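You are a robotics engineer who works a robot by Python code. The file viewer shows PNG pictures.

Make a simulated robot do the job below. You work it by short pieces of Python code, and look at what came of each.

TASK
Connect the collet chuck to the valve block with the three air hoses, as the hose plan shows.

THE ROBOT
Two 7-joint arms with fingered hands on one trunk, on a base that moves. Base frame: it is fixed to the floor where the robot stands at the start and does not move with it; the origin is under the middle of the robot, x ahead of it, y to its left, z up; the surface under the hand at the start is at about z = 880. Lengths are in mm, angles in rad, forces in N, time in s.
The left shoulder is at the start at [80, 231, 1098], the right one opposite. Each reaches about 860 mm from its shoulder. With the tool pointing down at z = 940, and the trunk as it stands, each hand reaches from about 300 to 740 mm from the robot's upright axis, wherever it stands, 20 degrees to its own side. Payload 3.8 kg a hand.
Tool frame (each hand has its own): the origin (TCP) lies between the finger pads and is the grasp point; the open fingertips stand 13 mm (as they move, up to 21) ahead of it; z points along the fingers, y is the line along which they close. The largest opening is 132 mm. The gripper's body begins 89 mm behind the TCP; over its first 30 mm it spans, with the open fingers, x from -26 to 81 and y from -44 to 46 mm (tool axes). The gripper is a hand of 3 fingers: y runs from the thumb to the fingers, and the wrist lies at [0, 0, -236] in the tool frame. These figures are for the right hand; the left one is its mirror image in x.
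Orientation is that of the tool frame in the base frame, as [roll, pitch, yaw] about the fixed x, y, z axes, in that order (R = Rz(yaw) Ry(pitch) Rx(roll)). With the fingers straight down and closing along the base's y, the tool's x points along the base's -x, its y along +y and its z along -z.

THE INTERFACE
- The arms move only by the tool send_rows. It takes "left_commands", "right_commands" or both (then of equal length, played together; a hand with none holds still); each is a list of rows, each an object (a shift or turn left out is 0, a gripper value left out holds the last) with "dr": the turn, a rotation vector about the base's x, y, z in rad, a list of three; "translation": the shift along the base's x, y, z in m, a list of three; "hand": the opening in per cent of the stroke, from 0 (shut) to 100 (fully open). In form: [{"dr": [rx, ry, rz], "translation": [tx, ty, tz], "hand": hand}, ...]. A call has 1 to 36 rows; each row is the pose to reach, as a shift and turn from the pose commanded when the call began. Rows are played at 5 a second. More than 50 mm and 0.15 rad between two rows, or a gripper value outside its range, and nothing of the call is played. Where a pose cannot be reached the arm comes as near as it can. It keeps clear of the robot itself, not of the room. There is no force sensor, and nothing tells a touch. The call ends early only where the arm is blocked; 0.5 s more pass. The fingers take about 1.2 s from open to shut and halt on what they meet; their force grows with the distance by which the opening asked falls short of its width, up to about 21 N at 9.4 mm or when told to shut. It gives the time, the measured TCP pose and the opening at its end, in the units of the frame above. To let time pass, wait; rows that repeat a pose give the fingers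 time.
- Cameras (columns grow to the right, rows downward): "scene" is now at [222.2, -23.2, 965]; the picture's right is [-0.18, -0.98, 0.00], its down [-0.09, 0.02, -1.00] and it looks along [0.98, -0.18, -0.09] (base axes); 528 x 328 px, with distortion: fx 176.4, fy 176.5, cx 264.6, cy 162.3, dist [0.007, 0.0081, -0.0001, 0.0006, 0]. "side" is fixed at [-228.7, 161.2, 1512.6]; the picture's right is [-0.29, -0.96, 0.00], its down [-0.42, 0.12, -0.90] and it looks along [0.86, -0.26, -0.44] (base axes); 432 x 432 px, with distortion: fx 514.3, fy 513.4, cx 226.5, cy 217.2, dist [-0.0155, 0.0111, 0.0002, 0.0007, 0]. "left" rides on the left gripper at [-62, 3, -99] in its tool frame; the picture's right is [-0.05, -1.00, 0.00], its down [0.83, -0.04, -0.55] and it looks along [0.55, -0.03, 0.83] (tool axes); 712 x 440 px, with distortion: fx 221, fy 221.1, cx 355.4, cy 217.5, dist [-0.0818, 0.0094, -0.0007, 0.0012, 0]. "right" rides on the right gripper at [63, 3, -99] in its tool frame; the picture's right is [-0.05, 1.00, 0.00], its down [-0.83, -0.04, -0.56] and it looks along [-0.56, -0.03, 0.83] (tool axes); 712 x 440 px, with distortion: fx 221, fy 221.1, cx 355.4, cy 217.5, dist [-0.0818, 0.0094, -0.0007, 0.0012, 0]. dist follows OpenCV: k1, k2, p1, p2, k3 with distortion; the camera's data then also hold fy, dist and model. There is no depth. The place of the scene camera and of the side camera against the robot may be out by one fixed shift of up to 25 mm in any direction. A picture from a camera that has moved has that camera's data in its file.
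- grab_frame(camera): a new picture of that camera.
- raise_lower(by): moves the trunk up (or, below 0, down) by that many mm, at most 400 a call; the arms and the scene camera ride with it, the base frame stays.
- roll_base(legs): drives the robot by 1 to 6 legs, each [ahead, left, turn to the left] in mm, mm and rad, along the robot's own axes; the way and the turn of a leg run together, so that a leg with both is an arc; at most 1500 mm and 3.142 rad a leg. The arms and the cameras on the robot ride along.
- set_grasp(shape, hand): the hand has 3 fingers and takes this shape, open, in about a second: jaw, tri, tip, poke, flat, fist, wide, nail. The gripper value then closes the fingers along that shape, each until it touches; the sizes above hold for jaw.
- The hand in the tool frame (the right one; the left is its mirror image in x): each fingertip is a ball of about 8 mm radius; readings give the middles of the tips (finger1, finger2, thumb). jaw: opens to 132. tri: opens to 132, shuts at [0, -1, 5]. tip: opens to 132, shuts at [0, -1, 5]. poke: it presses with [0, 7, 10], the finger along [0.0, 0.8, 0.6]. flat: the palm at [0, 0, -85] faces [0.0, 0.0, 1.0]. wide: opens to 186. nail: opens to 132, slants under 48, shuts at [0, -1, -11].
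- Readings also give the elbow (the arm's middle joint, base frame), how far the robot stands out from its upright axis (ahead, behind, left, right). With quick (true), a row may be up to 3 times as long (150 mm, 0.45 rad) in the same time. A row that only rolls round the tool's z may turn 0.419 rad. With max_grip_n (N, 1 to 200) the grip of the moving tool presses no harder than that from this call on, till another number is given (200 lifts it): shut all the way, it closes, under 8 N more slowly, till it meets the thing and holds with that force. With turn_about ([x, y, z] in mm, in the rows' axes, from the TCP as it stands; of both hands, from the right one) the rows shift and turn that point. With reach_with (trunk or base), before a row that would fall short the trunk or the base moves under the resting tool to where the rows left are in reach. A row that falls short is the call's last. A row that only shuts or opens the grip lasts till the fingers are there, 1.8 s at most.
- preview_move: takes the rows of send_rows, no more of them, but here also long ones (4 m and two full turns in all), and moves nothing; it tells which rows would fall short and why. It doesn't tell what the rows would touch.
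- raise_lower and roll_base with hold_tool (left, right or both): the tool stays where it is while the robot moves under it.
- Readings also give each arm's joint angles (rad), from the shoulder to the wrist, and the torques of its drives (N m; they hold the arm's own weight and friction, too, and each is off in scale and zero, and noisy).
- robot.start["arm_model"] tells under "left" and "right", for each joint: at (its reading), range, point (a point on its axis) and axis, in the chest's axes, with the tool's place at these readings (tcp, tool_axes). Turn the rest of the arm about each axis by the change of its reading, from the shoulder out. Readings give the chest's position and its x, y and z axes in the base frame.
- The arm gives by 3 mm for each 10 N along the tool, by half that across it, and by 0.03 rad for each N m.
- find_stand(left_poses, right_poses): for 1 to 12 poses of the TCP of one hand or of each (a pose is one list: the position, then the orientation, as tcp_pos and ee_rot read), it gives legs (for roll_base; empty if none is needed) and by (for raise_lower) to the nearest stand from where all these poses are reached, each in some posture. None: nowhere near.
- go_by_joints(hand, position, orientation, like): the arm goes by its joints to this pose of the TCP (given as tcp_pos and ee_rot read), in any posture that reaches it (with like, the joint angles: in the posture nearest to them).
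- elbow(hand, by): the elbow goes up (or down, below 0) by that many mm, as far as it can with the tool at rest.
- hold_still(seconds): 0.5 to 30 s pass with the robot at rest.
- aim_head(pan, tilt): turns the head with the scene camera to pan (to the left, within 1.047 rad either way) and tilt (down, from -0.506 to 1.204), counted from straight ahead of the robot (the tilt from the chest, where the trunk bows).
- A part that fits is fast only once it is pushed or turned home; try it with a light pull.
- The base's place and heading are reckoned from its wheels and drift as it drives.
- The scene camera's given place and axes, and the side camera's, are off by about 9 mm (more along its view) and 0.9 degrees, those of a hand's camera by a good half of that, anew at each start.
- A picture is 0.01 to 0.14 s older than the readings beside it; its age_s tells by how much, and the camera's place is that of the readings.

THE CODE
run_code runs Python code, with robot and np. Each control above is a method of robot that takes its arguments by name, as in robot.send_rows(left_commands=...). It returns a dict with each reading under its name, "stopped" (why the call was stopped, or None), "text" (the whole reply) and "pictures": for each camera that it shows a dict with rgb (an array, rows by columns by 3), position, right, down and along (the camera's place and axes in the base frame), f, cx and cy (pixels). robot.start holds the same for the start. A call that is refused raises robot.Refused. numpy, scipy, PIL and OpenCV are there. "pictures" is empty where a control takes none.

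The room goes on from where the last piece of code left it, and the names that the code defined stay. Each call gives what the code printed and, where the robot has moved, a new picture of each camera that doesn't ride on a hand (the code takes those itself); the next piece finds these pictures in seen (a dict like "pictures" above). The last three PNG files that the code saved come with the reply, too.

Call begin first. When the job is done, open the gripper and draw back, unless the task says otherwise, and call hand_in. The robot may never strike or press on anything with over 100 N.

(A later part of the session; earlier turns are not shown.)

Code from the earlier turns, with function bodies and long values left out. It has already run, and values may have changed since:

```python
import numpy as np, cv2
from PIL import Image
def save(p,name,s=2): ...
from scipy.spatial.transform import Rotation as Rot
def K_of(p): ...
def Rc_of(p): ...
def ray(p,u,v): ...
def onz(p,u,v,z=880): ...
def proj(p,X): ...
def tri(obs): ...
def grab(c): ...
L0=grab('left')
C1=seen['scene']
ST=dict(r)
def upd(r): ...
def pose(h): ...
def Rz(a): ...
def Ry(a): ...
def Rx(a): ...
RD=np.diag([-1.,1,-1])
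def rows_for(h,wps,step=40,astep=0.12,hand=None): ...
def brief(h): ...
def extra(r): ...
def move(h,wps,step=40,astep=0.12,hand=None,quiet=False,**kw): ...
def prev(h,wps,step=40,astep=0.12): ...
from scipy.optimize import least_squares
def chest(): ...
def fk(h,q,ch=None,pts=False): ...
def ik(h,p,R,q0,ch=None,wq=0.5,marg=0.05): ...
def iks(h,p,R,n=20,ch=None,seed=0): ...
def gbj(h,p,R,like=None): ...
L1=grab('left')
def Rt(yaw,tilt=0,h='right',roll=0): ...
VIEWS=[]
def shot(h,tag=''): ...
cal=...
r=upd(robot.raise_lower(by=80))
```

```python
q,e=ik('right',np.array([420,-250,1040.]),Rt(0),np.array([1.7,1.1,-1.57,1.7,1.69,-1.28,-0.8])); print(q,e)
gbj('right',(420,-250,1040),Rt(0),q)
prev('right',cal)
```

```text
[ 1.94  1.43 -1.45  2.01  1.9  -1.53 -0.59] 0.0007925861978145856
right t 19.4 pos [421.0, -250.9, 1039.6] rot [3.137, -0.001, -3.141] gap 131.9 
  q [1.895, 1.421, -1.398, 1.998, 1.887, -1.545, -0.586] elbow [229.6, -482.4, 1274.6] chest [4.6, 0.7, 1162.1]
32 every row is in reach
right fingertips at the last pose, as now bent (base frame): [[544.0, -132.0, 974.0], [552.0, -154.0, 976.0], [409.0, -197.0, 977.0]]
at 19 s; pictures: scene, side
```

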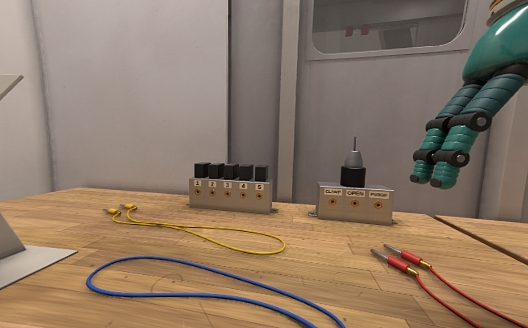

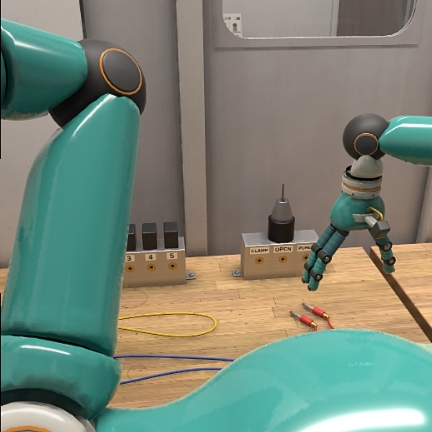

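```python
VIEWS.clear()
shot('right')
cal=[((450,-240,980),Rt(0)),((520,-230,940),Rt(0.41)),((500,-270,980),Rt(0.9)),((570,-220,950),Rt(-0.165,0.4)),((620,-230,935),Rt(-0.165,0.6)),((560,-300,950),Rt(0.3,0.5)),((570,-140,950),Rt(-0.7,0.4)),((520,-200,950),Rt(-0.7)),((500,-170,950),Rt(-1.3,0.1))]
for c in cal:
    move('right',[c],quiet=True); upd(robot.hold_still(seconds=0.5)); p=shot('right'); print(p['tcp'],ST['chest position'],ST['robot x, y, heading'])
def sheet(ps,name,cols=2,s=1):
    ims=[cv2.resize(p['rgb'],None,fx=s,fy=s,interpolation=cv2.INTER_CUBIC) for p in ps]
    while len(ims)%cols: ims.append(np.zeros_like(ims[0]))
    Image.fromarray(np.vstack([np.hstack(ims[i:i+cols]) for i in range(0,len(ims),cols)])).save(name)
sheet(VIEWS[:6],'a.png'); save(VIEWS[2],'b.png'); save(VIEWS[5],'c.png')
```

```text
!! None ["right joints allow a turn about the tool's z of: [3.665, -2.443]"]
[ 448.1 -241.7  981.1] [5.7, -0.1, 1159.5] [-1.8, -0.4, 0.003]
  !! None ["right joints allow a turn about the tool's z of: [4.189, -1.745]"]
[ 519.1 -227.   939.3] [5.8, -0.1, 1159.5] [-1.8, -0.4, 0.003]
  !! None ["right joints allow a turn about the tool's z of: [4.712, -1.222]"]
[ 500.2 -269.5  981.3] [4.4, 0.7, 1161.2] [-1.8, -0.4, 0.003]
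  !! None ["right joints allow a turn about the tool's z of: [3.316, -2.618]"]
[ 573.1 -221.1  948.8] [6.1, -0.7, 1160.6] [-1.8, -0.4, 0.003]
  !! None ["right joints allow a turn about the tool's z of: [4.887, -2.967]"]
[ 619.5 -229.3  935.9] [6.1, -0.7, 1160.6] [-1.8, -0.4, 0.003]
  !! None ["right joints allow a turn about the tool's z of: [4.014, -1.92]"]
[ 557.7 -300.3  948.5] [6.2, -0.7, 1160.4] [-1.8, -0.4, 0.003]
  !! None ["right joints allow a turn about the tool's z of: [2.967, -3.316]"]
[ 571.4 -138.6  950.8] [6.0, -0.8, 1160.7] [-1.8, -0.4, 0.003]
  !! None ["right joints allow a turn about the tool's z of: [2.967, -2.967]"]
[ 521.2 -201.2  950.7] [6.0, -0.7, 1160.7] [-1.8, -0.4, 0.003]
  !! None ["right joints allow a turn about the tool's z of: [2.094, -3.665]"]
[ 499.4 -170.1  949.6] [5.9, -0.7, 1160.9] [-1.8, -0.4, 0.003]
at 37 s; pictures: scene, side, a.png, b.png, c.png
```

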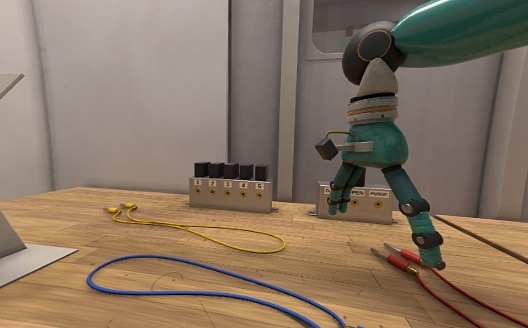

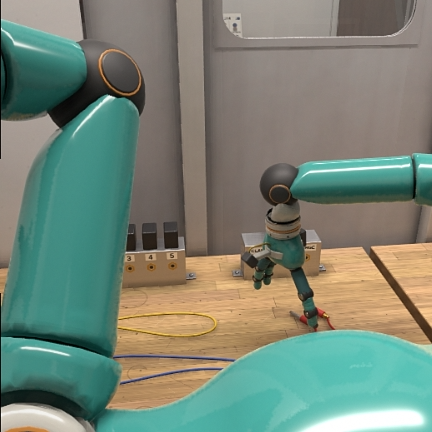

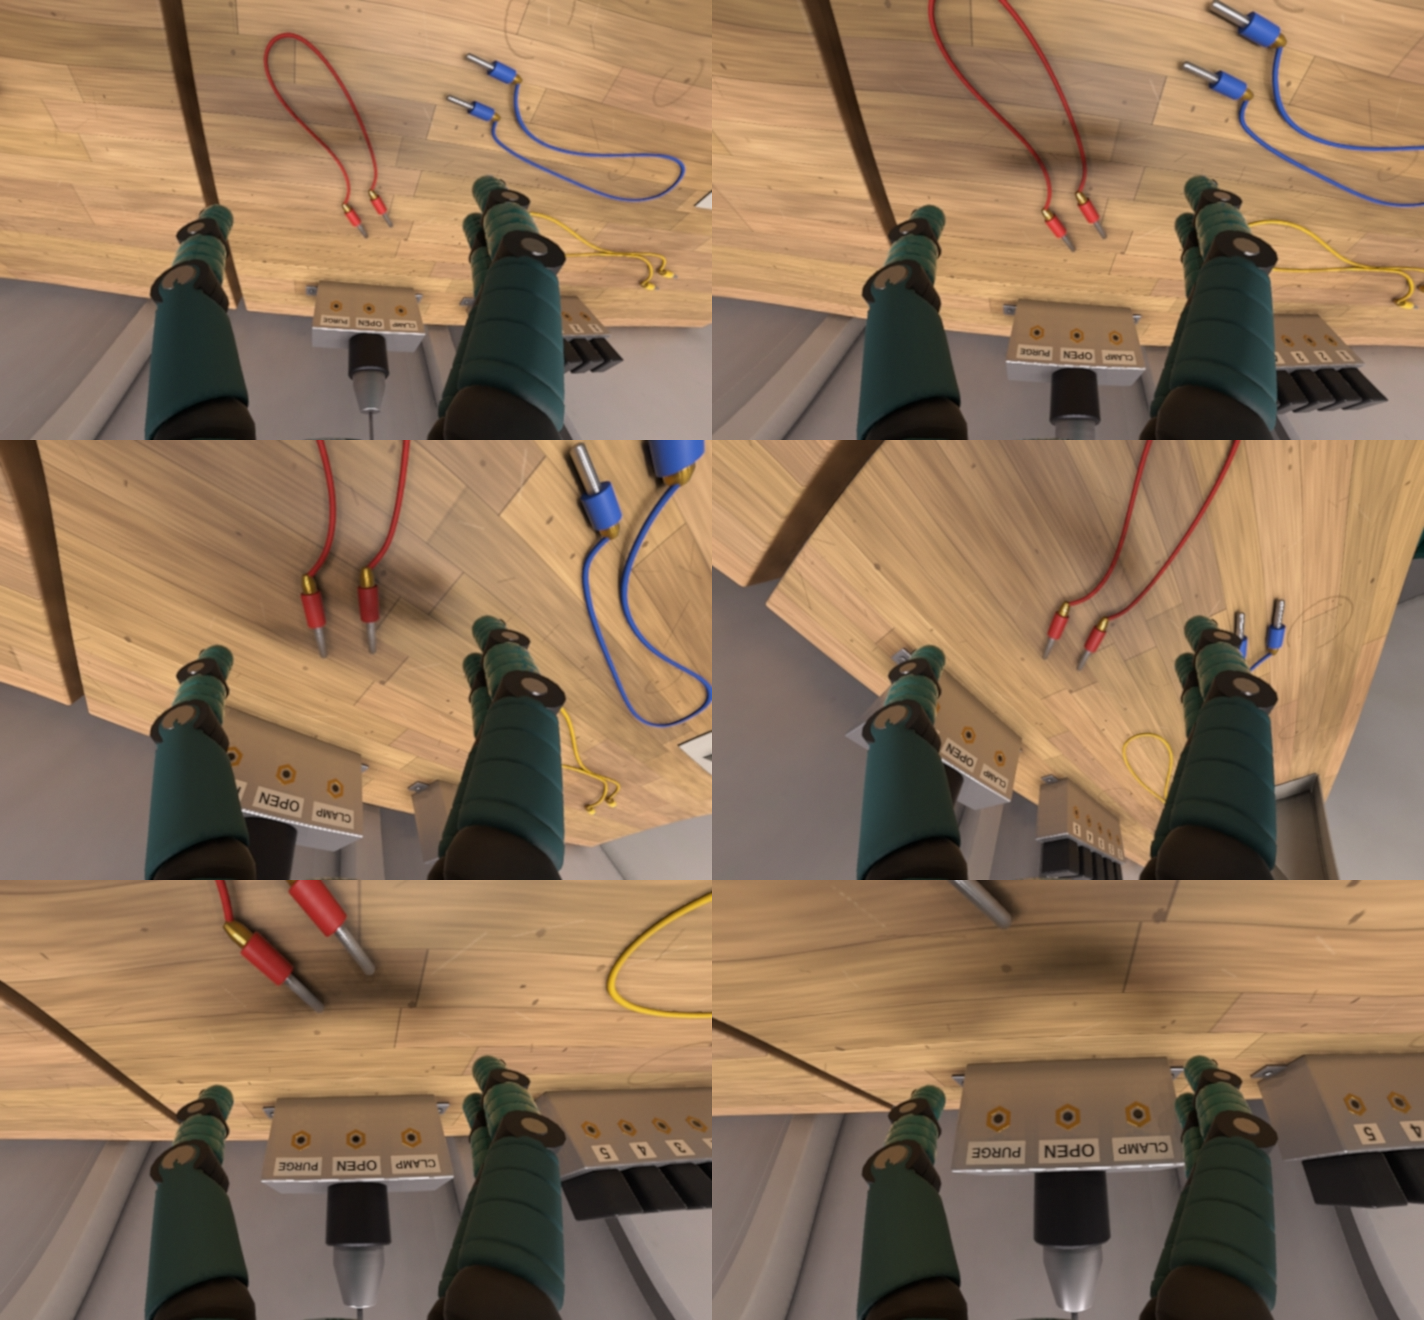

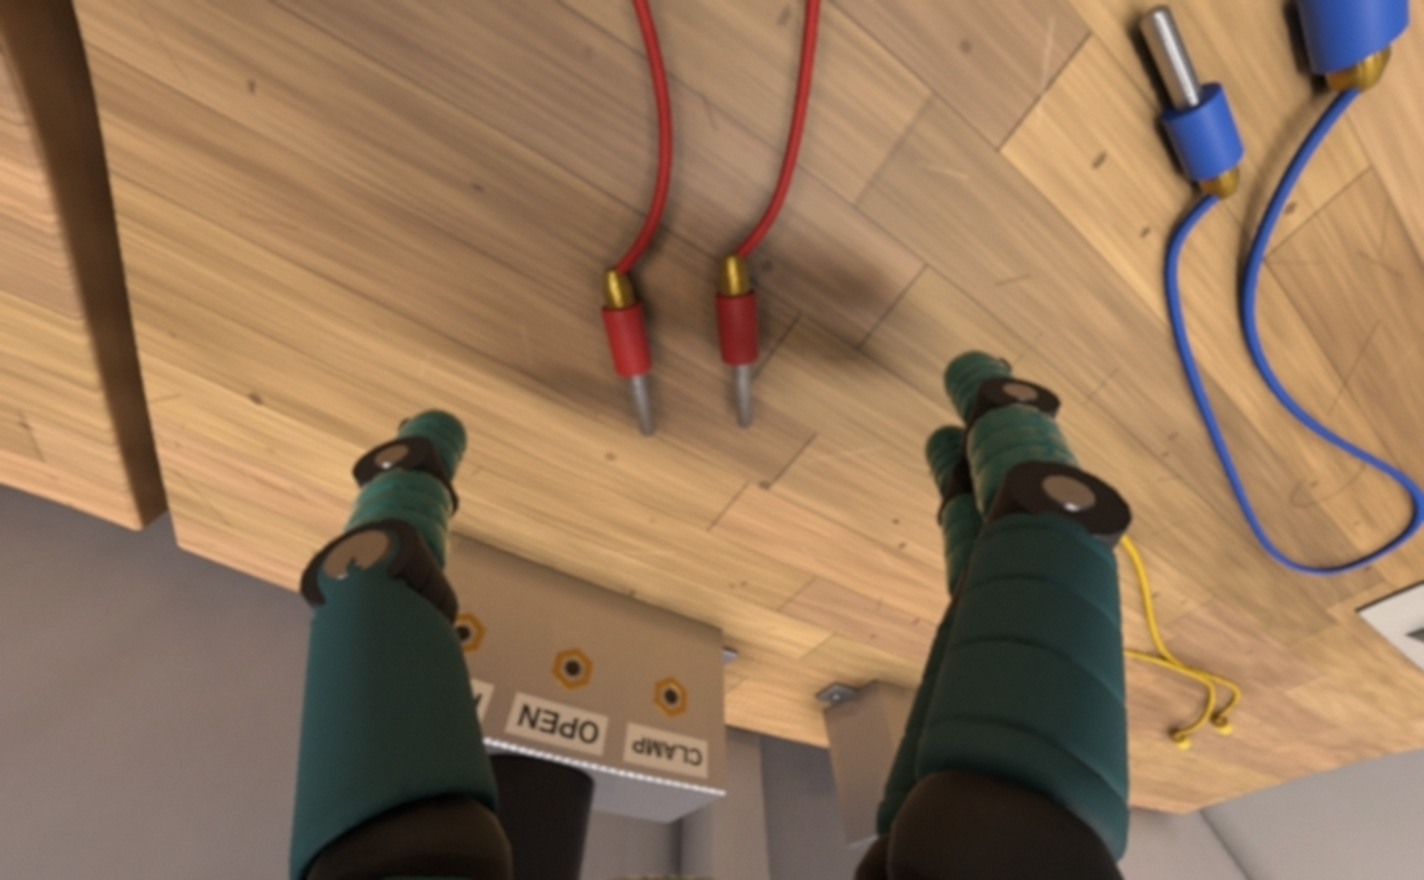

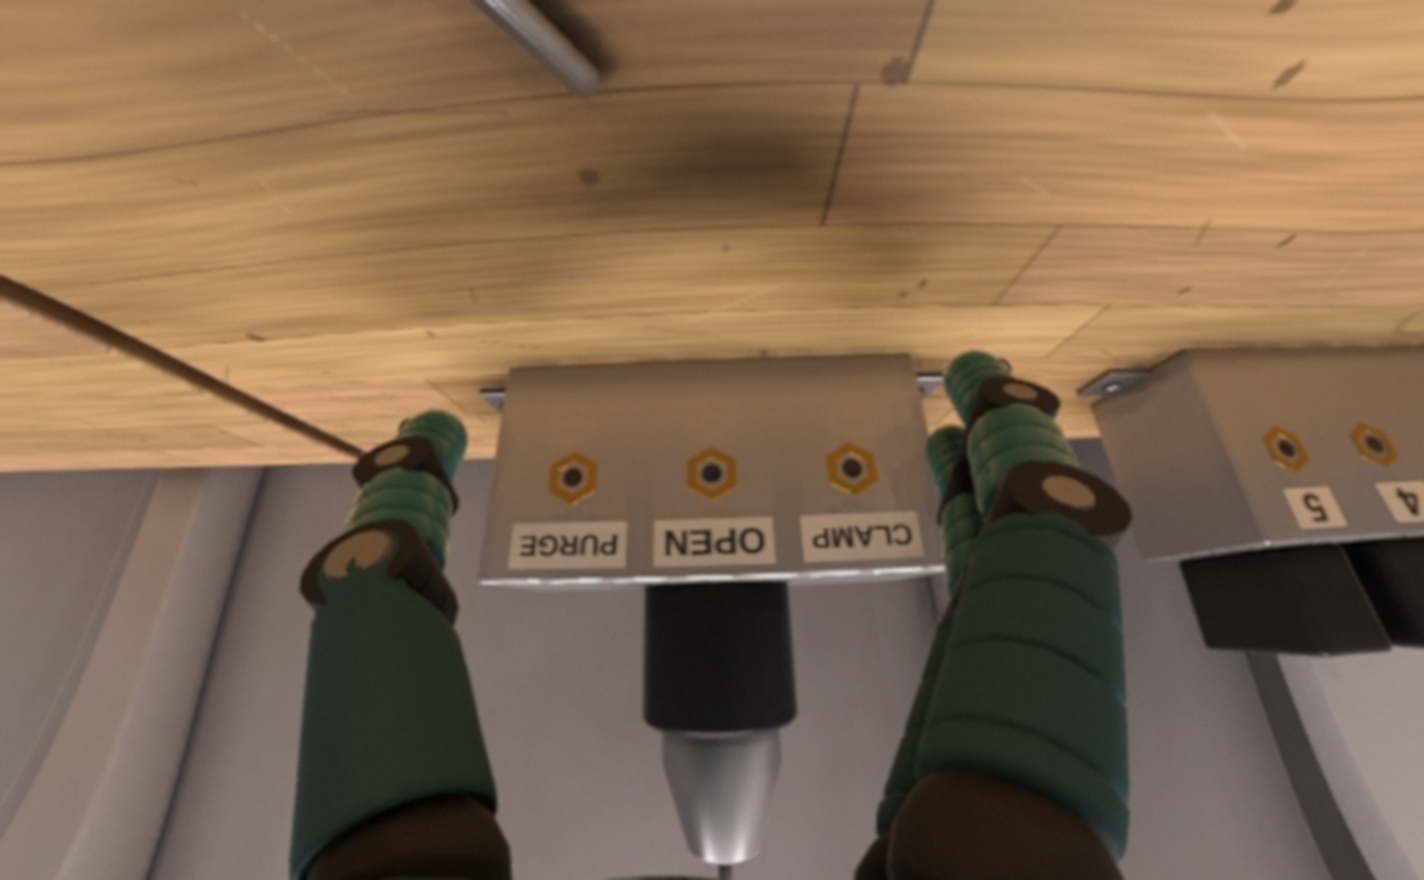

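```python
_extra=extra
def extra(r):
    ls=[l for l in r['text'].split('\n') if not any(l.startswith(k) for k in ('time_s','left_','right_','trunk travel','robot x','stands out','chest ','head pan','right joints allow','left joints allow'))]
    if ls or r['stopped']: print('  !!',r['stopped'],ls)
for p in VIEWS: print(p['R'].T@(p['position']-p['tcp']), (p['R'].T@Rc_of(p)).ravel().round(4).tolist())
CAM={}
def nominal(h):
    ps=[p for p in VIEWS if p['h']==h]
    t=np.mean([p['R'].T@(p['position']-p['tcp']) for p in ps],0)
    R=Rot.from_matrix([p['R'].T@Rc_of(p) for p in ps]).mean().as_matrix(); return t,R
CAM['right']=nominal('right'); NOM={'right':CAM['right']}
def cv_(p,cam=None,d=None):
    t,R=cam if cam is not None else CAM[p['h']]
    q=dict(p); RR=p['R']; tp=p['tcp']
    if d is not None: RR=Rot.from_rotvec(d[3:]).as_matrix()@RR; tp=tp+d[:3]
    q['position']=tp+RR@t; M=RR@R; q['right'],q['down'],q['along']=M.T; return q
def fproj(p,X):
    Xc=(np.atleast_2d(X)-p['position'])@Rc_of(p); x=Xc[:,0]/Xc[:,2]; y=Xc[:,1]/Xc[:,2]; k1,k2,p1,p2,k3=p['dist']; r2=x*x+y*y
    s=1+k1*r2+k2*r2*r2
    u=p['f']*(x*s+2*p1*x*y+p2*(r2+2*x*x))+p['cx']; v=p['fy']*(y*s+p1*(r2+2*y*y)+2*p2*x*y)+p['cy']
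    bad=(Xc[:,2]<=0)|(r2>8); u[bad]=-1e4
    return np.c_[u,v]
def ortho(p,x0,x1,y0,y1,z=880,res=0.5,img=None):
    xs=np.arange(x1,x0,-res); ys=np.arange(y1,y0,-res); Y,X=np.meshgrid(ys,xs)
    uv=fproj(p,np.c_[X.ravel(),Y.ravel(),np.full(X.size,z)]).astype(np.float32)
    return cv2.remap(p['rgb'] if img is None else img,uv[:,0].reshape(X.shape),uv[:,1].reshape(X.shape),cv2.INTER_CUBIC)
def woodmask(p):
    hsv=cv2.cvtColor(p['rgb'],cv2.COLOR_RGB2HSV); m=((hsv[...,0]>7)&(hsv[...,0]<23)&(hsv[...,1]>60)&(hsv[...,1]<175)&(hsv[...,2]>70)).astype(np.uint8)*255
    m=cv2.morphologyEx(m,cv2.MORPH_CLOSE,np.ones((3,3),np.uint8)); m[0]=m[-1]=0; m[:,0]=m[:,-1]=0
    return cv2.erode(m,np.ones((7,7),np.uint8))
BX=(380,680,-380,-40)
os_=[ortho(cv_(p),*BX) for p in VIEWS]
Image.fromarray(np.vstack([np.hstack([cv2.resize(o,None,fx=.6,fy=.6) for o in os_[i:i+3]]) for i in (1,4,7)])).save('a.png')
```

```text
[  62.6     4.6  -100.42] [-0.0556, -0.8308, -0.5539, 0.9985, -0.0452, -0.0322, 0.0017, -0.5548, 0.832]
[ 62.4    3.18 -99.88] [-0.0541, -0.8315, -0.5528, 0.9986, -0.0455, -0.0293, -0.0008, -0.5536, 0.8328]
[ 62.73   2.56 -99.32] [-0.0521, -0.8314, -0.5532, 0.9987, -0.0427, -0.03, 0.0014, -0.554, 0.8325]
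[ 63.05   2.66 -99.64] [-0.0506, -0.8309, -0.5541, 0.9988, -0.041, -0.0295, 0.0018, -0.5548, 0.832]
[ 63.59   2.37 -99.21] [-0.0509, -0.8312, -0.5535, 0.9988, -0.0418, -0.0292, 0.0011, -0.5544, 0.8323]
[ 63.51   1.71 -98.85] [-0.0529, -0.8313, -0.5532, 0.9986, -0.0428, -0.0312, 0.0023, -0.5541, 0.8324]
[ 64.8    3.03 -99.75] [-0.0508, -0.8311, -0.5537, 0.9987, -0.0416, -0.0292, 0.0012, -0.5544, 0.8322]
[ 60.78   1.69 -98.65] [-0.0521, -0.8297, -0.5556, 0.9986, -0.0438, -0.0281, -0.001, -0.5565, 0.8309]
[ 62.99   3.05 -98.95] [-0.0516, -0.8308, -0.5542, 0.9986, -0.0433, -0.0281, -0.0007, -0.5549, 0.8319]
[ 62.07   1.6  -99.55] [-0.0512, -0.8305, -0.5548, 0.9987, -0.0421, -0.0293, 0.001, -0.5555, 0.8315]
at 37 s; pictures: a.png
```

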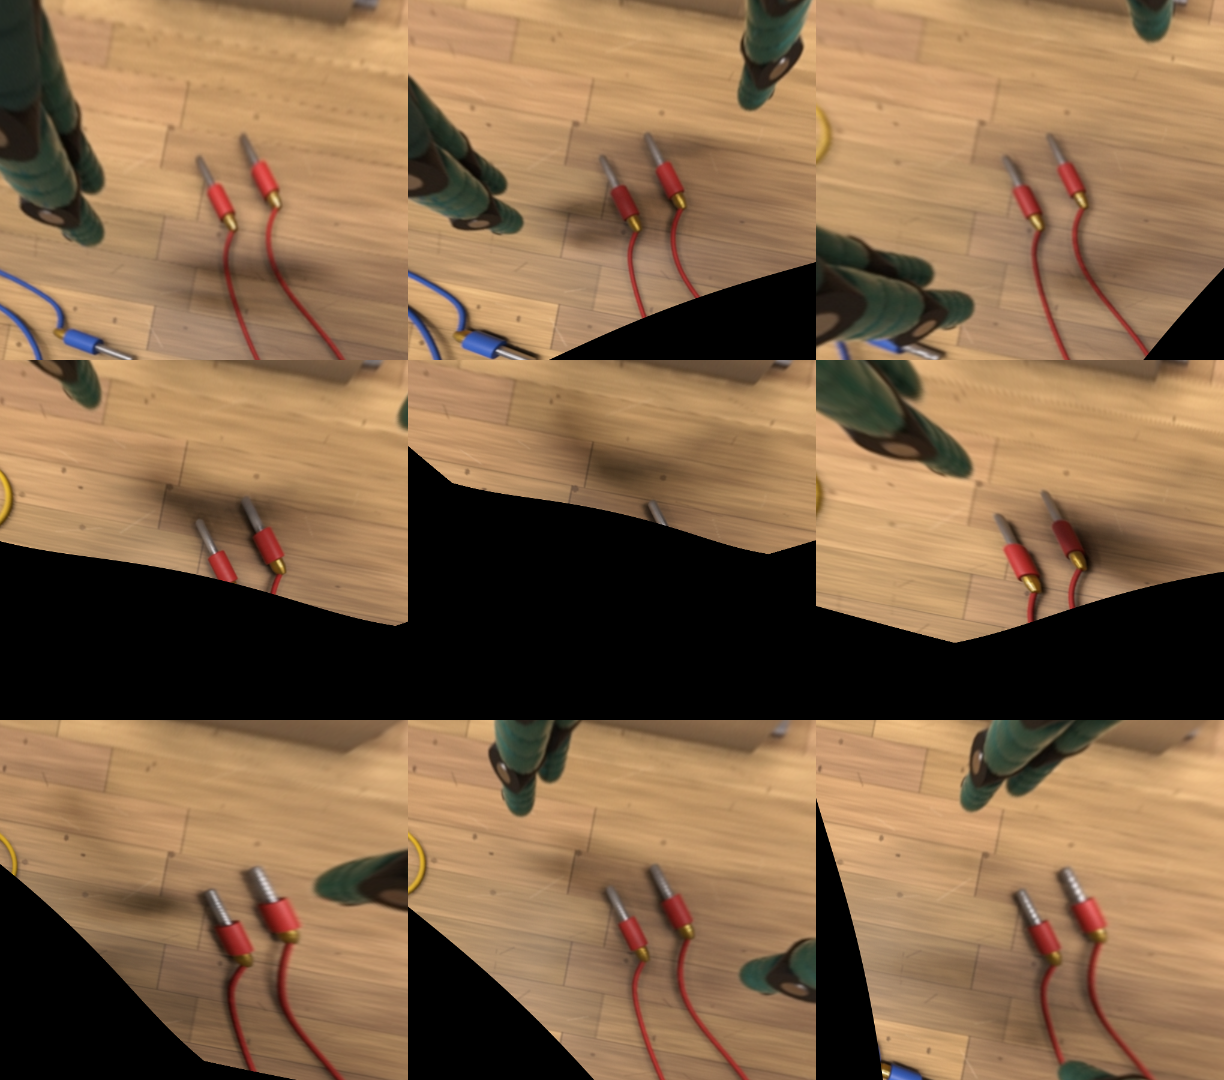

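```python
def hp(o):
    g=np.log(cv2.cvtColor(o,cv2.COLOR_RGB2GRAY).astype(np.float32)+10); return cv2.GaussianBlur(g,(0,0),1.5)-cv2.GaussianBlur(g,(0,0),6)
def tracks(ps,BX,z=880,res=0.5,w=22,sr=18,refs=None,thr=0.7):
    H=[hp(ortho(p,*BX,z=z,res=res)) for p in ps]; M=[cv2.erode(ortho(p,*BX,z=z,res=res,img=woodmask(p)),np.ones((2*w+5,2*w+5),np.uint8))>200 for p in ps]
    T=[];used=np.zeros(H[0].shape,np.uint8)
    for a in (refs or range(len(ps))):
        m=(M[a]&(used==0)).astype(np.uint8); b=w+sr+1; m[:b]=0;m[-b:]=0;m[:,:b]=0;m[:,-b:]=0
        cs=cv2.goodFeaturesToTrack(H[a],40,0.08,25,mask=m,blockSize=9)
        if cs is None: continue
        for c in cs[:,0].astype(int):
            x,y=c; tp=H[a][y-w:y+w+1,x-w:x+w+1]; ob=[(a,x,y)]
            for j in range(len(ps)):
                if j==a or not M[j][y,x]: continue
                s=cv2.matchTemplate(H[j][y-w-sr:y+w+sr+1,x-w-sr:x+w+sr+1],tp,cv2.TM_CCOEFF_NORMED); _,mx,_,l=cv2.minMaxLoc(s)
                if mx<thr or not(0<l[0]<2*sr and 0<l[1]<2*sr): continue
                i0,j0=l[1],l[0]
                dx=.5*(s[i0,j0-1]-s[i0,j0+1])/(s[i0,j0-1]-2*mx+s[i0,j0+1]); dy=.5*(s[i0-1,j0]-s[i0+1,j0])/(s[i0-1,j0]-2*mx+s[i0+1,j0])
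                ob.append((j,x+j0-sr+dx,y+i0-sr+dy))
            if len(ob)>=3:
                cv2.circle(used,(int(x),int(y)),15,1,-1)
                T.append([(j,fproj(ps[j],np.array([BX[1]-yy*res,BX[3]-xx*res,z]))[0]) for j,xx,yy in ob])
    return T
def darkc(p,uv,r):
    # centre of the dark bore near uv
    g=cv2.cvtColor(p['rgb'],cv2.COLOR_RGB2GRAY).astype(np.float32); s=6; R=int(r*2.2)+4
    u0,v0=int(round(uv[0])),int(round(uv[1]))
    if u0<R or v0<R or u0>=g.shape[1]-R or v0>=g.shape[0]-R: return None
    c=cv2.resize(g[v0-R:v0+R+1,u0-R:u0+R+1],None,fx=s,fy=s,interpolation=cv2.INTER_CUBIC)
    b=cv2.GaussianBlur(c,(0,0),r*s*0.4); mn,_,l,_=cv2.minMaxLoc(b); med=np.median(c); th=(c[l[1],l[0]]+med)/2
    n,lab=cv2.connectedComponents((c<th).astype(np.uint8)); m=lab==lab[l[1],l[0]]
    area=m.sum()/s/s
    if area>np.pi*r*r*2.2 or area<np.pi*r*r*0.2 or med-mn<20: return None
    yy,xx=np.nonzero(m); wv=(th-c[m]); return np.array([u0-R+((xx*wv).sum()/wv.sum()+.5)/s-.5,v0-R+((yy*wv).sum()/wv.sum()+.5)/s-.5])
ps=[cv_(p) for p in VIEWS]
T=tracks(ps,(330,700,-400,0),refs=[2,8,4,6,7,3,1,9,5]); print(len(T),sum(len(t) for t in T))
S={}
for n,a,b in (('CLAMP',(671,696),(851,468)),('OPEN',(573,667),(711,472)),('PURGE',(463,632),(573,477))):
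    S[n],e=tri([(ps[2],a[0]/2,a[1]/2),(ps[5],b[0]/2,b[1]/2)]); print(n,S[n],e)
SO={}
for n,X in S.items():
    SO[n]=[]
    for j,p in enumerate(ps):
        uv=fproj(p,X)[0]; rr=4*221/((X-p['position'])@p['along']); c=darkc(p,uv,rr)
        if c is not None and np.linalg.norm(c-uv)<6: SO[n].append((j,c))
    print(n,[(j,(c-fproj(ps[j],X)[0]).round(1).tolist()) for j,c in SO[n]])
```

```text
code14:26: RuntimeWarning: overflow encountered in cast
  uv=fproj(p,np.c_[X.ravel(),Y.ravel(),np.full(X.size,z)]).astype(np.float32)
92 612
CLAMP [ 680.92 -188.67  933.19] [0.3, 0.3]
OPEN [ 668.69 -240.19  933.89] [0.3, 0.3]
PURGE [ 656.09 -289.75  935.32] [0.5, 0.5]
CLAMP [(0, [-2.2, -1.6]), (1, [-2.1, -2.0]), (2, [-0.7, -0.4]), (3, [-0.3, -0.1]), (4, [-1.8, -0.4]), (5, [0.4, 0.1]), (6, [0.1, -0.2]), (7, [-4.2, -2.3])]
OPEN [(0, [-2.0, -1.1]), (1, [-1.8, -1.4]), (2, [-0.5, 0.5]), (3, [-0.8, 0.9]), (4, [-1.6, -0.1]), (5, [-0.2, -0.0]), (6, [-0.8, -0.1]), (7, [-3.0, -2.1]), (8, [-3.4, -3.4])]
PURGE [(0, [-2.6, -0.7]), (1, [-2.3, -1.0]), (4, [-1.7, -0.3]), (5, [-0.9, -0.9]), (6, [-2.6, -0.5]), (7, [-2.0, -2.3]), (8, [-2.6, -3.0])]
at 37 s; pictures: none, as the robot has not moved
```

```python
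import warnings; warnings.filterwarnings('ignore')
from scipy.sparse import lil_matrix
def camx(h,x): 
    t,R=NOM[h]; return t+x[:3],Rot.from_rotvec(x[3:6]).as_matrix()@R
def given(p):
    # tool pose implied by the camera data of the picture
    t,R=NOM[p['h']]; U,_,Vt=np.linalg.svd(Rc_of(p)); RR=U@Vt@R.T; q=dict(p); q['R']=RR; q['tcp']=p['position']-RR@t; return q
def BA(vs,T,SO,S,z0=880,sp=0.7,sa=0.002):
    h=vs[0]['h'];n=len(vs); ps=[cv_(p) for p in vs]
    P0=np.array([onz(ps[t[0][0]],*t[0][1],z0)[:2] for t in T]); names=list(SO)
    obs=[[] for _ in vs]
    for k,t in enumerate(T):
        for j,uv in t: obs[j].append((k,uv))
    for k,nm in enumerate(names):
        for j,uv in SO[nm]: obs[j].append((len(T)+k,uv))
    idx=[np.array([o[0] for o in ob],int) for ob in obs]; UV=[np.array([o[1] for o in ob]).reshape(-1,2) for ob in obs]
    x0=np.r_[np.zeros(6),z0,np.zeros(6*n),P0.ravel(),np.array([S[k] for k in names]).ravel()]
    def un(x):
        P=np.c_[x[7+6*n:7+6*n+2*len(T)].reshape(-1,2),np.full(len(T),x[6])]; return x[7:7+6*n].reshape(n,6),np.r_[P,x[7+6*n+2*len(T):].reshape(-1,3)]
    def f(x):
        D,P=un(x); cam=camx(h,x); r=[]
        for j,p in enumerate(vs):
            if len(idx[j]):
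                e=(fproj(cv_(p,cam,D[j]),P[idx[j]])-UV[j]).ravel()/0.3; r.append(np.sign(e)*np.sqrt(2*np.log1p(e*e/2)))
        r.append((D/np.array([sp]*3+[sa]*3)).ravel()); r.append(x[:6]/np.array([4,4,4,.01,.01,.01])); return np.concatenate(r)
    s=least_squares(f,x0,x_scale='jac',max_nfev=40); D,P=un(s.x)
    cov=np.linalg.pinv(s.jac.T@s.jac)
    print('cost',s.cost,len(s.fun),'cam',s.x[:3],s.x[3:6]*1000,'z',s.x[6],'sd',np.sqrt(np.diag(cov)[:7])*[1,1,1,1000,1000,1000,1]); print('pose rms',np.sqrt((D**2).mean(0))*[1,1,1,1000,1000,1000])
    return s.x,D,{nm:P[len(T)+k] for k,nm in enumerate(names)},P[:len(T)]
xa,Da,Sa,Pa=BA(VIEWS,T,SO,S); print(Sa)
xb,Db,Sb,Pb=BA([given(p) for p in VIEWS],T,SO,S); print(Sb)
print(Da*[1,1,1,1000,1000,1000]); print(Db*[1,1,1,1000,1000,1000])
```

```text
cost 298.6518156458667 1338 cam [2.47 3.94 2.31] [ -4.86  -6.66 -10.36] z 881.4628413985797 sd [0.72 0.51 0.98 0.88 0.79 2.15 1.36]
pose rms [0.39 0.37 0.44 0.91 0.77 1.09]
{'CLAMP': array([ 676.78, -183.54,  931.61]), 'OPEN': array([ 667.61, -234.75,  931.55]), 'PURGE': array([ 658.28, -285.92,  931.52])}
cost 304.86087823968666 1338 cam [2.55 4.1  3.17] [-3.53 -6.48 -4.87] z 880.8853918975819 sd [0.72 0.51 0.98 0.88 0.79 2.16 1.37]
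pose rms [0.58 0.51 0.54 0.65 1.02 1.07]
{'CLAMP': array([ 676.33, -185.01,  930.92]), 'OPEN': array([ 666.92, -236.04,  930.87]), 'PURGE': array([ 657.35, -287.06,  930.82])}
[[-0.26  0.51  0.2   0.22  0.6  -0.54]
 [ 0.38  0.22  0.18  1.18  0.85 -0.96]
 [-0.33  0.05 -0.24 -1.3  -0.73  0.41]
 [ 0.21  0.1   0.45 -0.36 -1.03  2.17]
 [-0.75  0.59 -0.54 -0.27 -0.37 -0.33]
 [ 0.11 -0.31 -0.61  1.13 -1.51 -0.97]
 [ 0.26 -0.2  -0.26 -0.57 -0.38 -0.08]
 [ 0.68 -0.71  0.27  1.65 -0.5  -1.13]
 [-0.07 -0.26  0.85  0.76 -0.53  0.78]
 [-0.24  0.02 -0.29 -0.32  0.48  1.67]]
[[-0.43 -0.34 -0.85  0.74  1.1   1.93]
 [ 0.14 -0.05 -0.24  0.54  0.08  0.53]
 [-0.59  0.14 -0.12  0.26 -0.82  0.04]
 [-0.24  0.41  0.12  0.71  0.74  0.36]
 [-0.42  0.23 -0.05 -0.53 -0.72 -1.42]
 [-0.05  0.03  0.31 -0.24 -1.72  0.04]
 [ 1.24 -0.33  0.4  -0.82 -0.89 -1.22]
 [-0.42  0.61 -0.12  1.16  1.83 -1.79]
 [-0.13 -1.22  1.2   0.38 -0.38 -0.12]
 [ 0.91  0.51 -0.65  0.54 -0.42  0.7 ]]
at 37 s; pictures: none, as the robot has not moved
```

```python
def avg(p):
    g=given(p); q=dict(p); q['tcp']=(p['tcp']+g['tcp'])/2; q['R']=Rot.from_matrix([p['R'],g['R']]).mean().as_matrix(); return q
VA=[avg(p) for p in VIEWS]
xc,Dc,Sc,Pc=BA(VA,T,SO,S,sp=0.45,sa=0.0012); print(Sc)
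CAM['right']=camx('right',xc); ZT=xc[6]; print(CAM['right'])
PS=[cv_(p,None,d) for p,d in zip(VA,Dc)]
def cv(p): return cv_(avg(p))
def orthoshow(ps,c,yaw,z,name,L=50,W=40,res=0.125,cols=3):
    # top view; up in the picture = direction yaw; ticks every 10 mm
    out=[]; a=np.array([np.cos(yaw),np.sin(yaw),0]); b=np.array([-np.sin(yaw),np.cos(yaw),0])
    A,B=np.meshgrid(np.arange(L,-L,-res),np.arange(W,-W,-res),indexing='ij')
    X=np.array([c[0],c[1],z])+A.reshape(-1,1)*a+B.reshape(-1,1)*b
    for p in ps:
        uv=fproj(p,X).astype(np.float32); o=cv2.remap(p['rgb'],uv[:,0].reshape(A.shape),uv[:,1].reshape(A.shape),cv2.INTER_CUBIC)
        for s in range(-L,L+1,10):
            for t in range(-W,W+1,10):
                cv2.circle(o,(int((W-t)/res),int((L-s)/res)),3 if s==0 or t==0 else 2,(0,255,255) if s==0 or t==0 else (255,255,255),-1)
        out.append(o)
    while len(out)%cols: out.append(np.zeros_like(out[0]))
    Image.fromarray(np.vstack([np.hstack(out[i:i+cols]) for i in range(0,len(out),cols)])).save(name)
orthoshow([PS[i] for i in (2,6,8,4)],(520,-232),0.43,ZT+7.5,'a.png',cols=2)
```

```text
cost 305.1764772876389 1338 cam [2.58 4.03 2.88] [-4.08 -6.47 -7.79] z 880.9751948853853 sd [0.48 0.34 0.65 0.63 0.56 1.41 0.9 ]
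pose rms [0.37 0.32 0.39 0.49 0.51 0.75]
{'CLAMP': array([ 676.56, -184.25,  931.06]), 'OPEN': array([ 667.28, -235.38,  931.01]), 'PURGE': array([ 657.84, -286.49,  930.98])}
(array([ 65.43,   6.67, -96.54]), array([[-0.04, -0.83, -0.56],
       [ 1.  , -0.04, -0.02],
       [-0.  , -0.56,  0.83]]))
at 37 s; pictures: a.png
```

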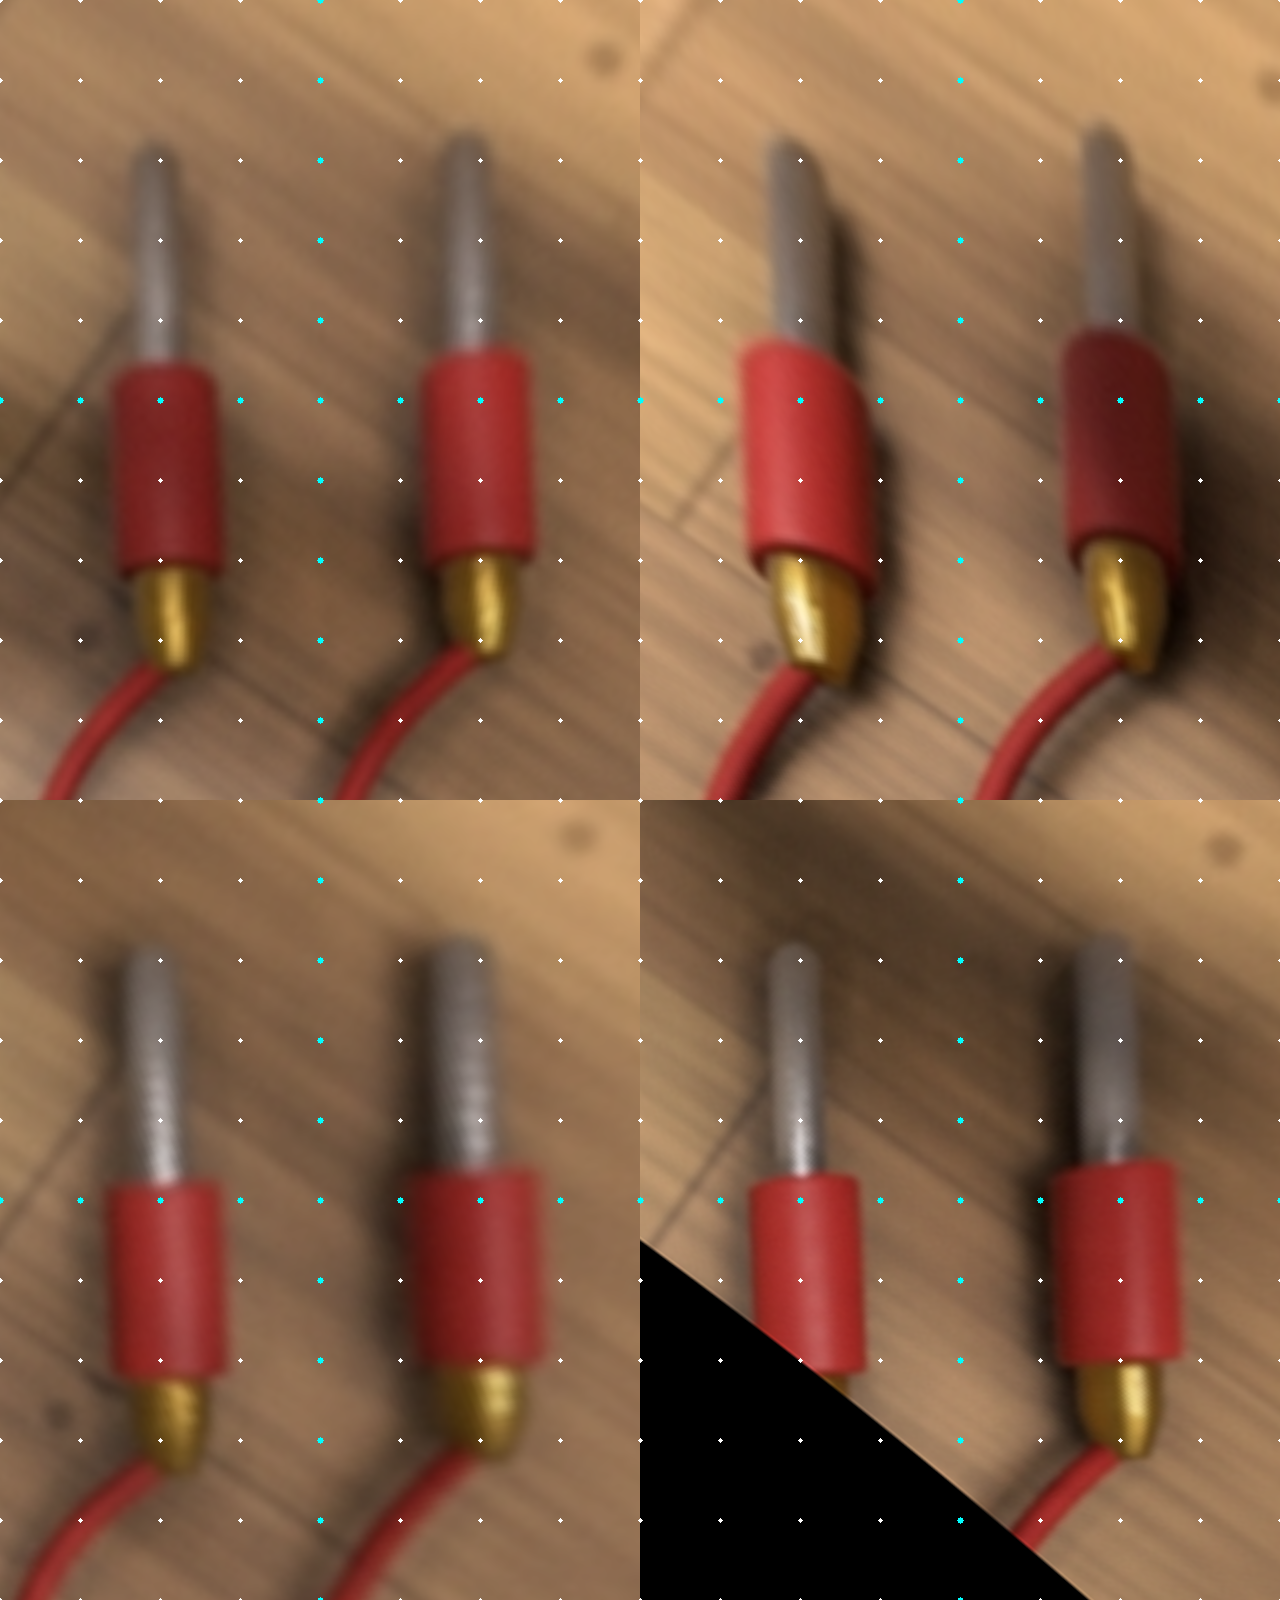

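```python
move('right',[((430,-120,1040),Rt(-0.0,0))])
def grip(h,val,n=1,**kw):
    r=upd(robot.send_rows(**{h+'_commands':[{'hand':val}]*n},**kw)); extra(r); print('gap',ST[h+'_finger_gap'],ST[h+'_fingertips']); return r
pics=[];sc=[]
for sh in('jaw','tri','tip','nail'):
    r=upd(robot.set_grasp(shape=sh,hand='right')); extra(r); print(sh,ST['right_fingertips'])
    for v in (30,20,10,0):
        grip('right',v)
        if v==10: pics.append(shot('right')); sc.append(grab('scene'))
sheet(pics,'a.png'); sheet(sc,'b.png',s=1.4)
```

```text
right t 39.6 pos [429.2, -121.5, 1042.0] rot [-3.137, -0.004, -3.141] gap 131.9 
  q [1.89, 1.038, -1.255, 1.894, 1.841, -1.628, -0.29] elbow [317.8, -398.1, 1254.7] chest [4.8, 0.0, 1160.2]
jaw [[12.2, 73.8, 4.9], [-11.8, 73.5, 4.9], [0.4, -75.0, 3.9]]
gap 37.8 [[12.4, 24.9, 3.8], [-12.2, 23.7, 4.2], [0.1, -25.8, 3.2]]
gap 25.4 [[11.9, 21.8, 5.3], [-12.4, 21.7, 5.4], [0.0, -22.2, 4.4]]
gap 13.9 [[11.7, 14.2, 5.4], [-12.4, 13.4, 4.8], [0.1, -13.6, 4.5]]
gap 0.0 [[12.4, 4.5, 3.8], [-12.0, 4.0, 4.2], [0.0, -3.3, 1.7]]
tri [[11.4, 65.5, 8.7], [-11.7, 68.9, 6.7], [0.4, -70.5, 6.7]]
gap 37.0 [[12.0, 24.2, 4.9], [-11.8, 24.2, 5.3], [0.0, -26.7, 2.7]]
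gap 25.9 [[12.4, 20.9, 4.4], [-12.0, 21.4, 4.7], [0.0, -21.5, 3.8]]
gap 13.9 [[12.6, 16.2, 5.3], [-11.9, 14.9, 4.7], [-0.4, -14.6, 4.5]]
gap 0.0 [[12.2, 5.6, 5.9], [-11.9, 4.8, 5.0], [0.0, -5.2, 4.8]]
tip [[12.2, 71.1, 6.0], [-12.8, 69.0, 6.9], [-0.8, -69.7, 6.1]]
gap 37.3 [[11.9, 25.0, 6.2], [-12.2, 24.2, 5.4], [0.4, -26.3, 2.7]]
gap 25.2 [[12.7, 19.9, 5.8], [-11.7, 18.7, 4.4], [0.5, -19.8, 3.3]]
gap 13.5 [[12.5, 13.0, 4.8], [-11.9, 12.6, 4.2], [-0.1, -13.0, 2.4]]
gap 0.0 [[11.6, 1.7, 4.2], [-12.3, 3.4, 3.4], [-0.3, -3.3, 2.0]]
nail [[12.1, 66.6, 8.2], [-11.0, 68.7, 6.7], [0.1, -70.3, 7.5]]
gap 40.2 [[12.3, 28.4, -11.0], [-12.2, 28.1, -10.8], [0.2, -29.5, -12.5]]
gap 25.8 [[11.9, 19.8, -11.0], [-12.1, 21.2, -10.9], [0.0, -22.4, -11.7]]
gap 13.0 [[11.9, 13.4, -11.3], [-12.1, 12.7, -11.4], [0.2, -14.8, -12.8]]
gap 0.3 [[11.5, 4.3, -12.2], [-12.8, 3.5, -11.6], [-0.1, -6.8, -13.1]]
at 66 s; pictures: scene, side, a.png, b.png
```

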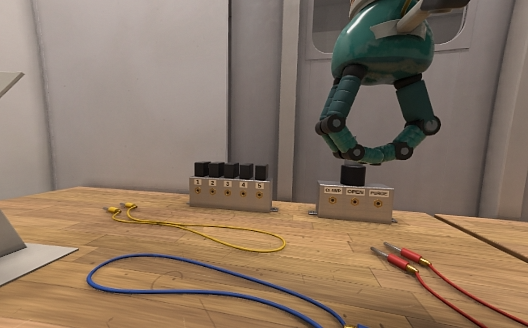

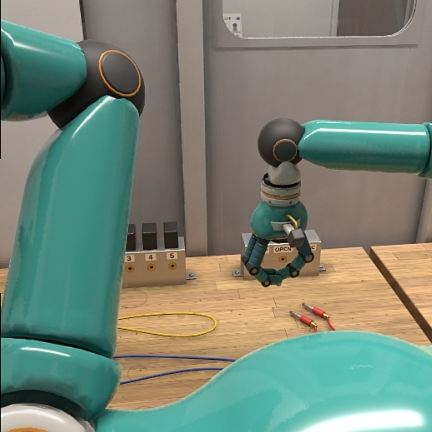

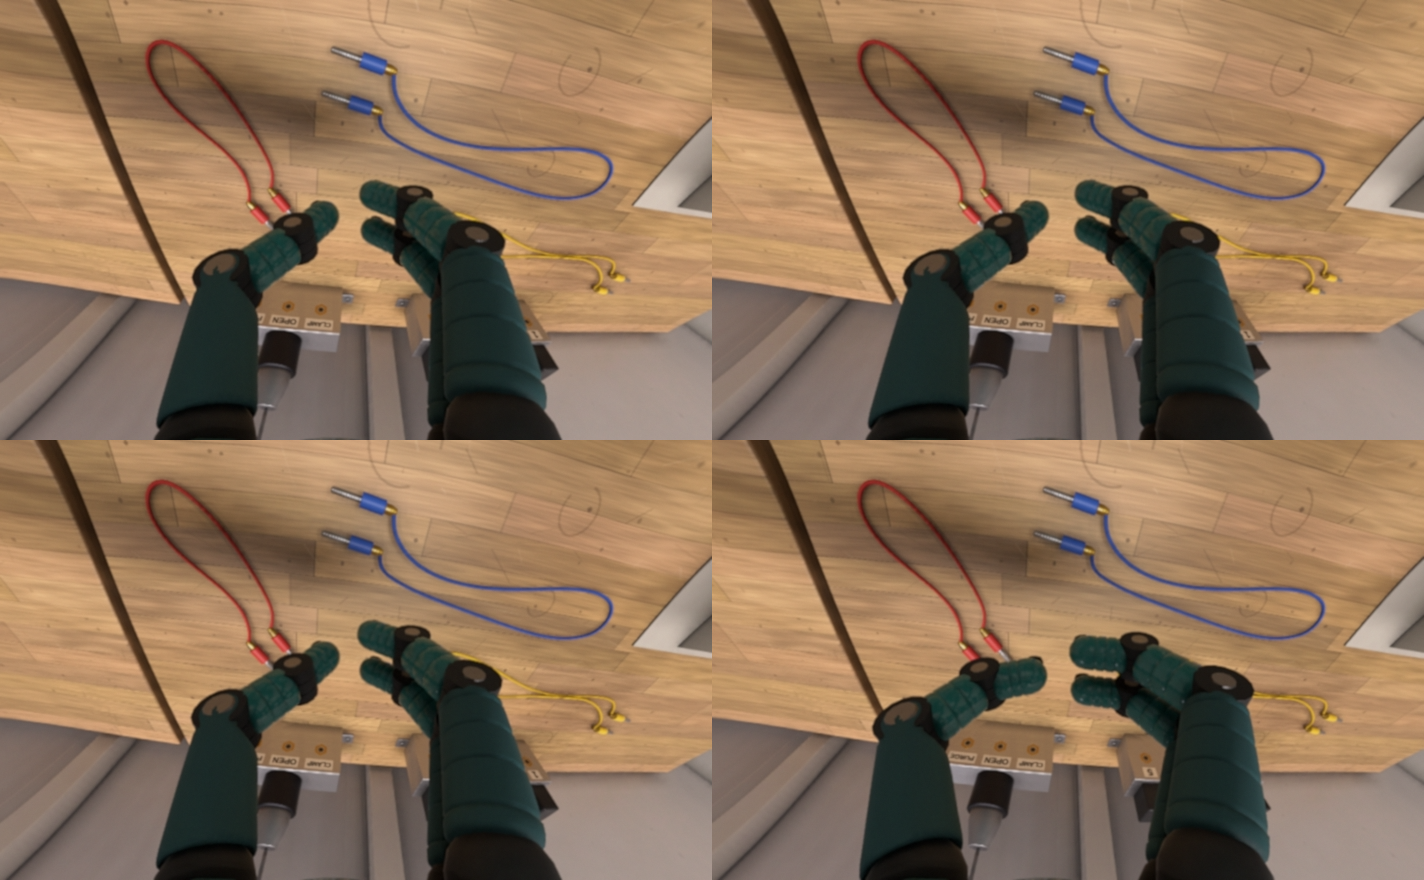

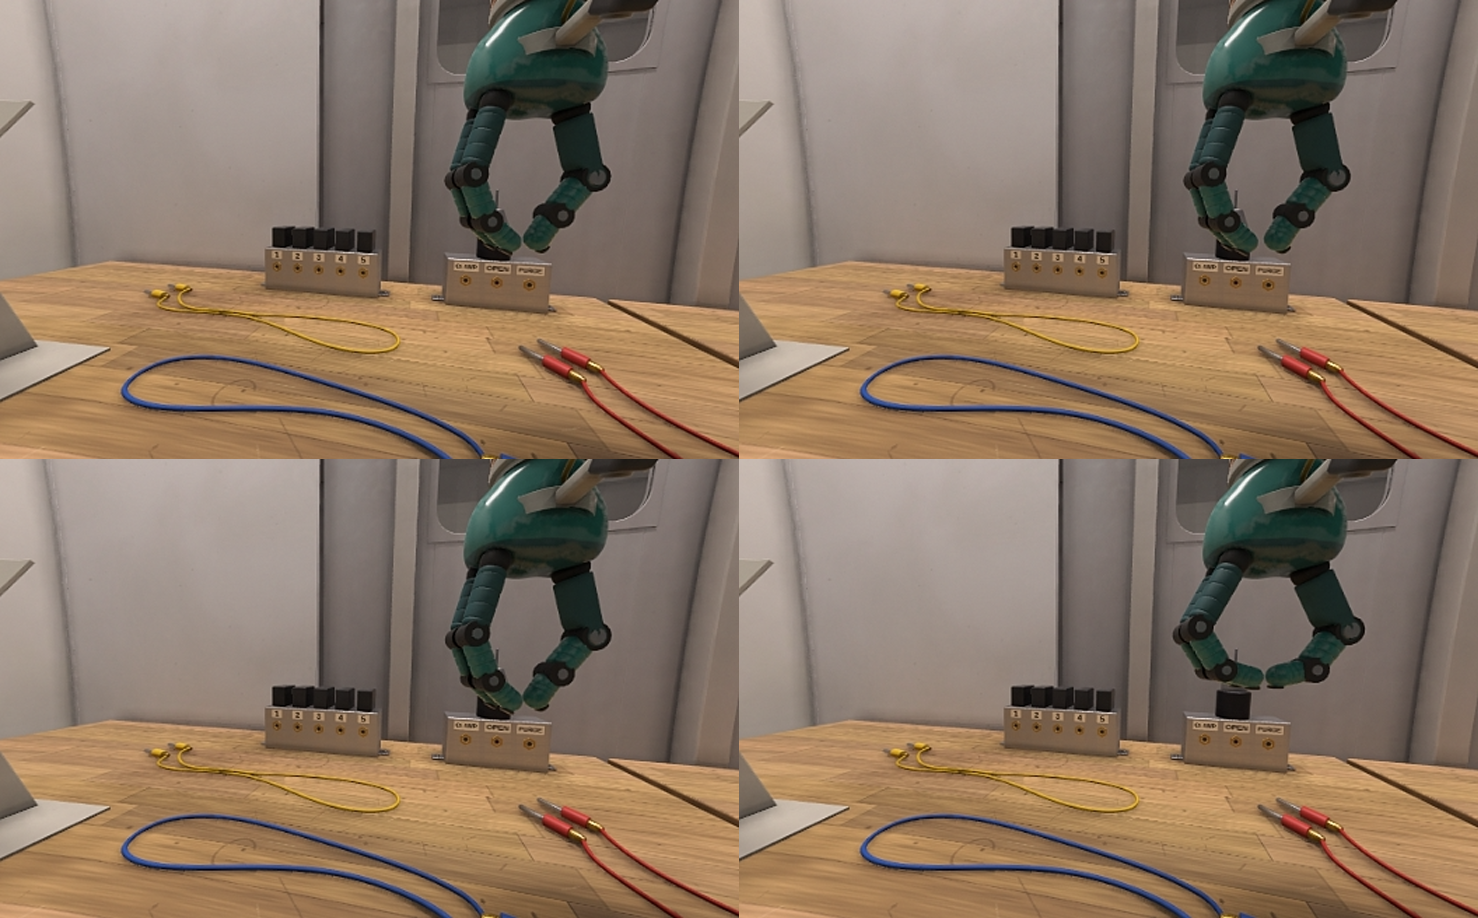

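```python
r=upd(robot.set_grasp(shape='jaw',hand='right'))
print('top right',tri([(C1,160+937/7,40+77/7),(L1,1038/2,273/2)]))
print('bot right',tri([(C1,160+418/7,40+1070/7),(L1,821/2,548/2),(L0,212.5,78.5)]))
print('top left',tri([(C1,160+405/7,40+410/7),(L1,485/2,53/2)]))
print('bot left',onz(L1,492/2,372/2,881))
print('edge',onz(L1,440/2,385/2,881),onz(L1,945/2,675/2,881),onz(L1,1320/2,878/2,881), 'back corner',onz(L1,668/2,98/2,881))
print('foot',onz(L1,790/2,695/2,30),onz(L1,770/2,770/2,30),onz(L1,865/2,715/2,30))
print(seen['scene']['position'])
for tgt in [(330,100,1200),(300,120,1250)]:
    for o in iks('left',tgt,Rt(0,0,'left'),n=30)[:8]: print(tgt,o)
```

```text
top right (array([ 483.59,  313.03, 1156.32]), [4.5, 4.5])
bot right (array([341.8 , 335.59, 890.96]), [16.0, 7.2, 9.5])
top left (array([ 548.9 ,  714.58, 1152.76]), [7.8, 7.8])
bot left [415.97 746.38 881.  ]
edge [379.69 796.88 881.  ] [268.4  177.19 881.  ] [ 191.83 -235.9   881.  ] back corner [974.26 741.04 881.  ]
foot [111.67 102.8   30.  ] [-77.59 101.52  30.  ] [ 124.52 -107.13   30.  ]
[ 236.1    0.1 1066.9]
(330, 100, 1200) (np.float64(0.1237982153270214), array([ 2.15,  1.03, -1.  ,  1.92,  2.2 , -1.88, -0.03]), array([ 297.89,  377.05, 1328.49]))
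(330, 100, 1200) (np.float64(0.12162331542728833), array([ 2.56,  1.13, -1.56,  1.93, -0.79,  1.61,  2.88]), array([ 233.16,  381.18, 1403.4 ]))
(330, 100, 1200) (np.float64(0.050000000001711786), array([ 2.43,  1.12, -1.39,  1.93, -0.84,  1.69,  2.95]), array([ 253.11,  384.03, 1382.13]))
(300, 120, 1250) (np.float64(0.10069319475634675), array([ 2.62,  1.19, -1.47,  1.9 , -0.7 ,  1.76,  2.9 ]), array([ 212.76,  395.75, 1409.7 ]))
(300, 120, 1250) (np.float64(0.050919788906492736), array([ 2.26,  1.1 , -0.98,  1.89,  2.33, -1.96, -0.02]), array([ 273.  ,  387.62, 1355.7 ]))
(300, 120, 1250) (np.float64(0.05000000115637615), array([ 2.53,  1.18, -1.35,  1.9 , -0.73,  1.8 ,  2.95]), array([ 226.9 ,  396.28, 1397.75]))
(300, 120, 1250) (np.float64(0.050000000014931656), array([ 2.26,  1.1 , -0.98,  1.89,  2.33, -1.96, -0.02]), array([ 273.24,  387.53, 1355.46]))
at 67 s; pictures: scene, side
```

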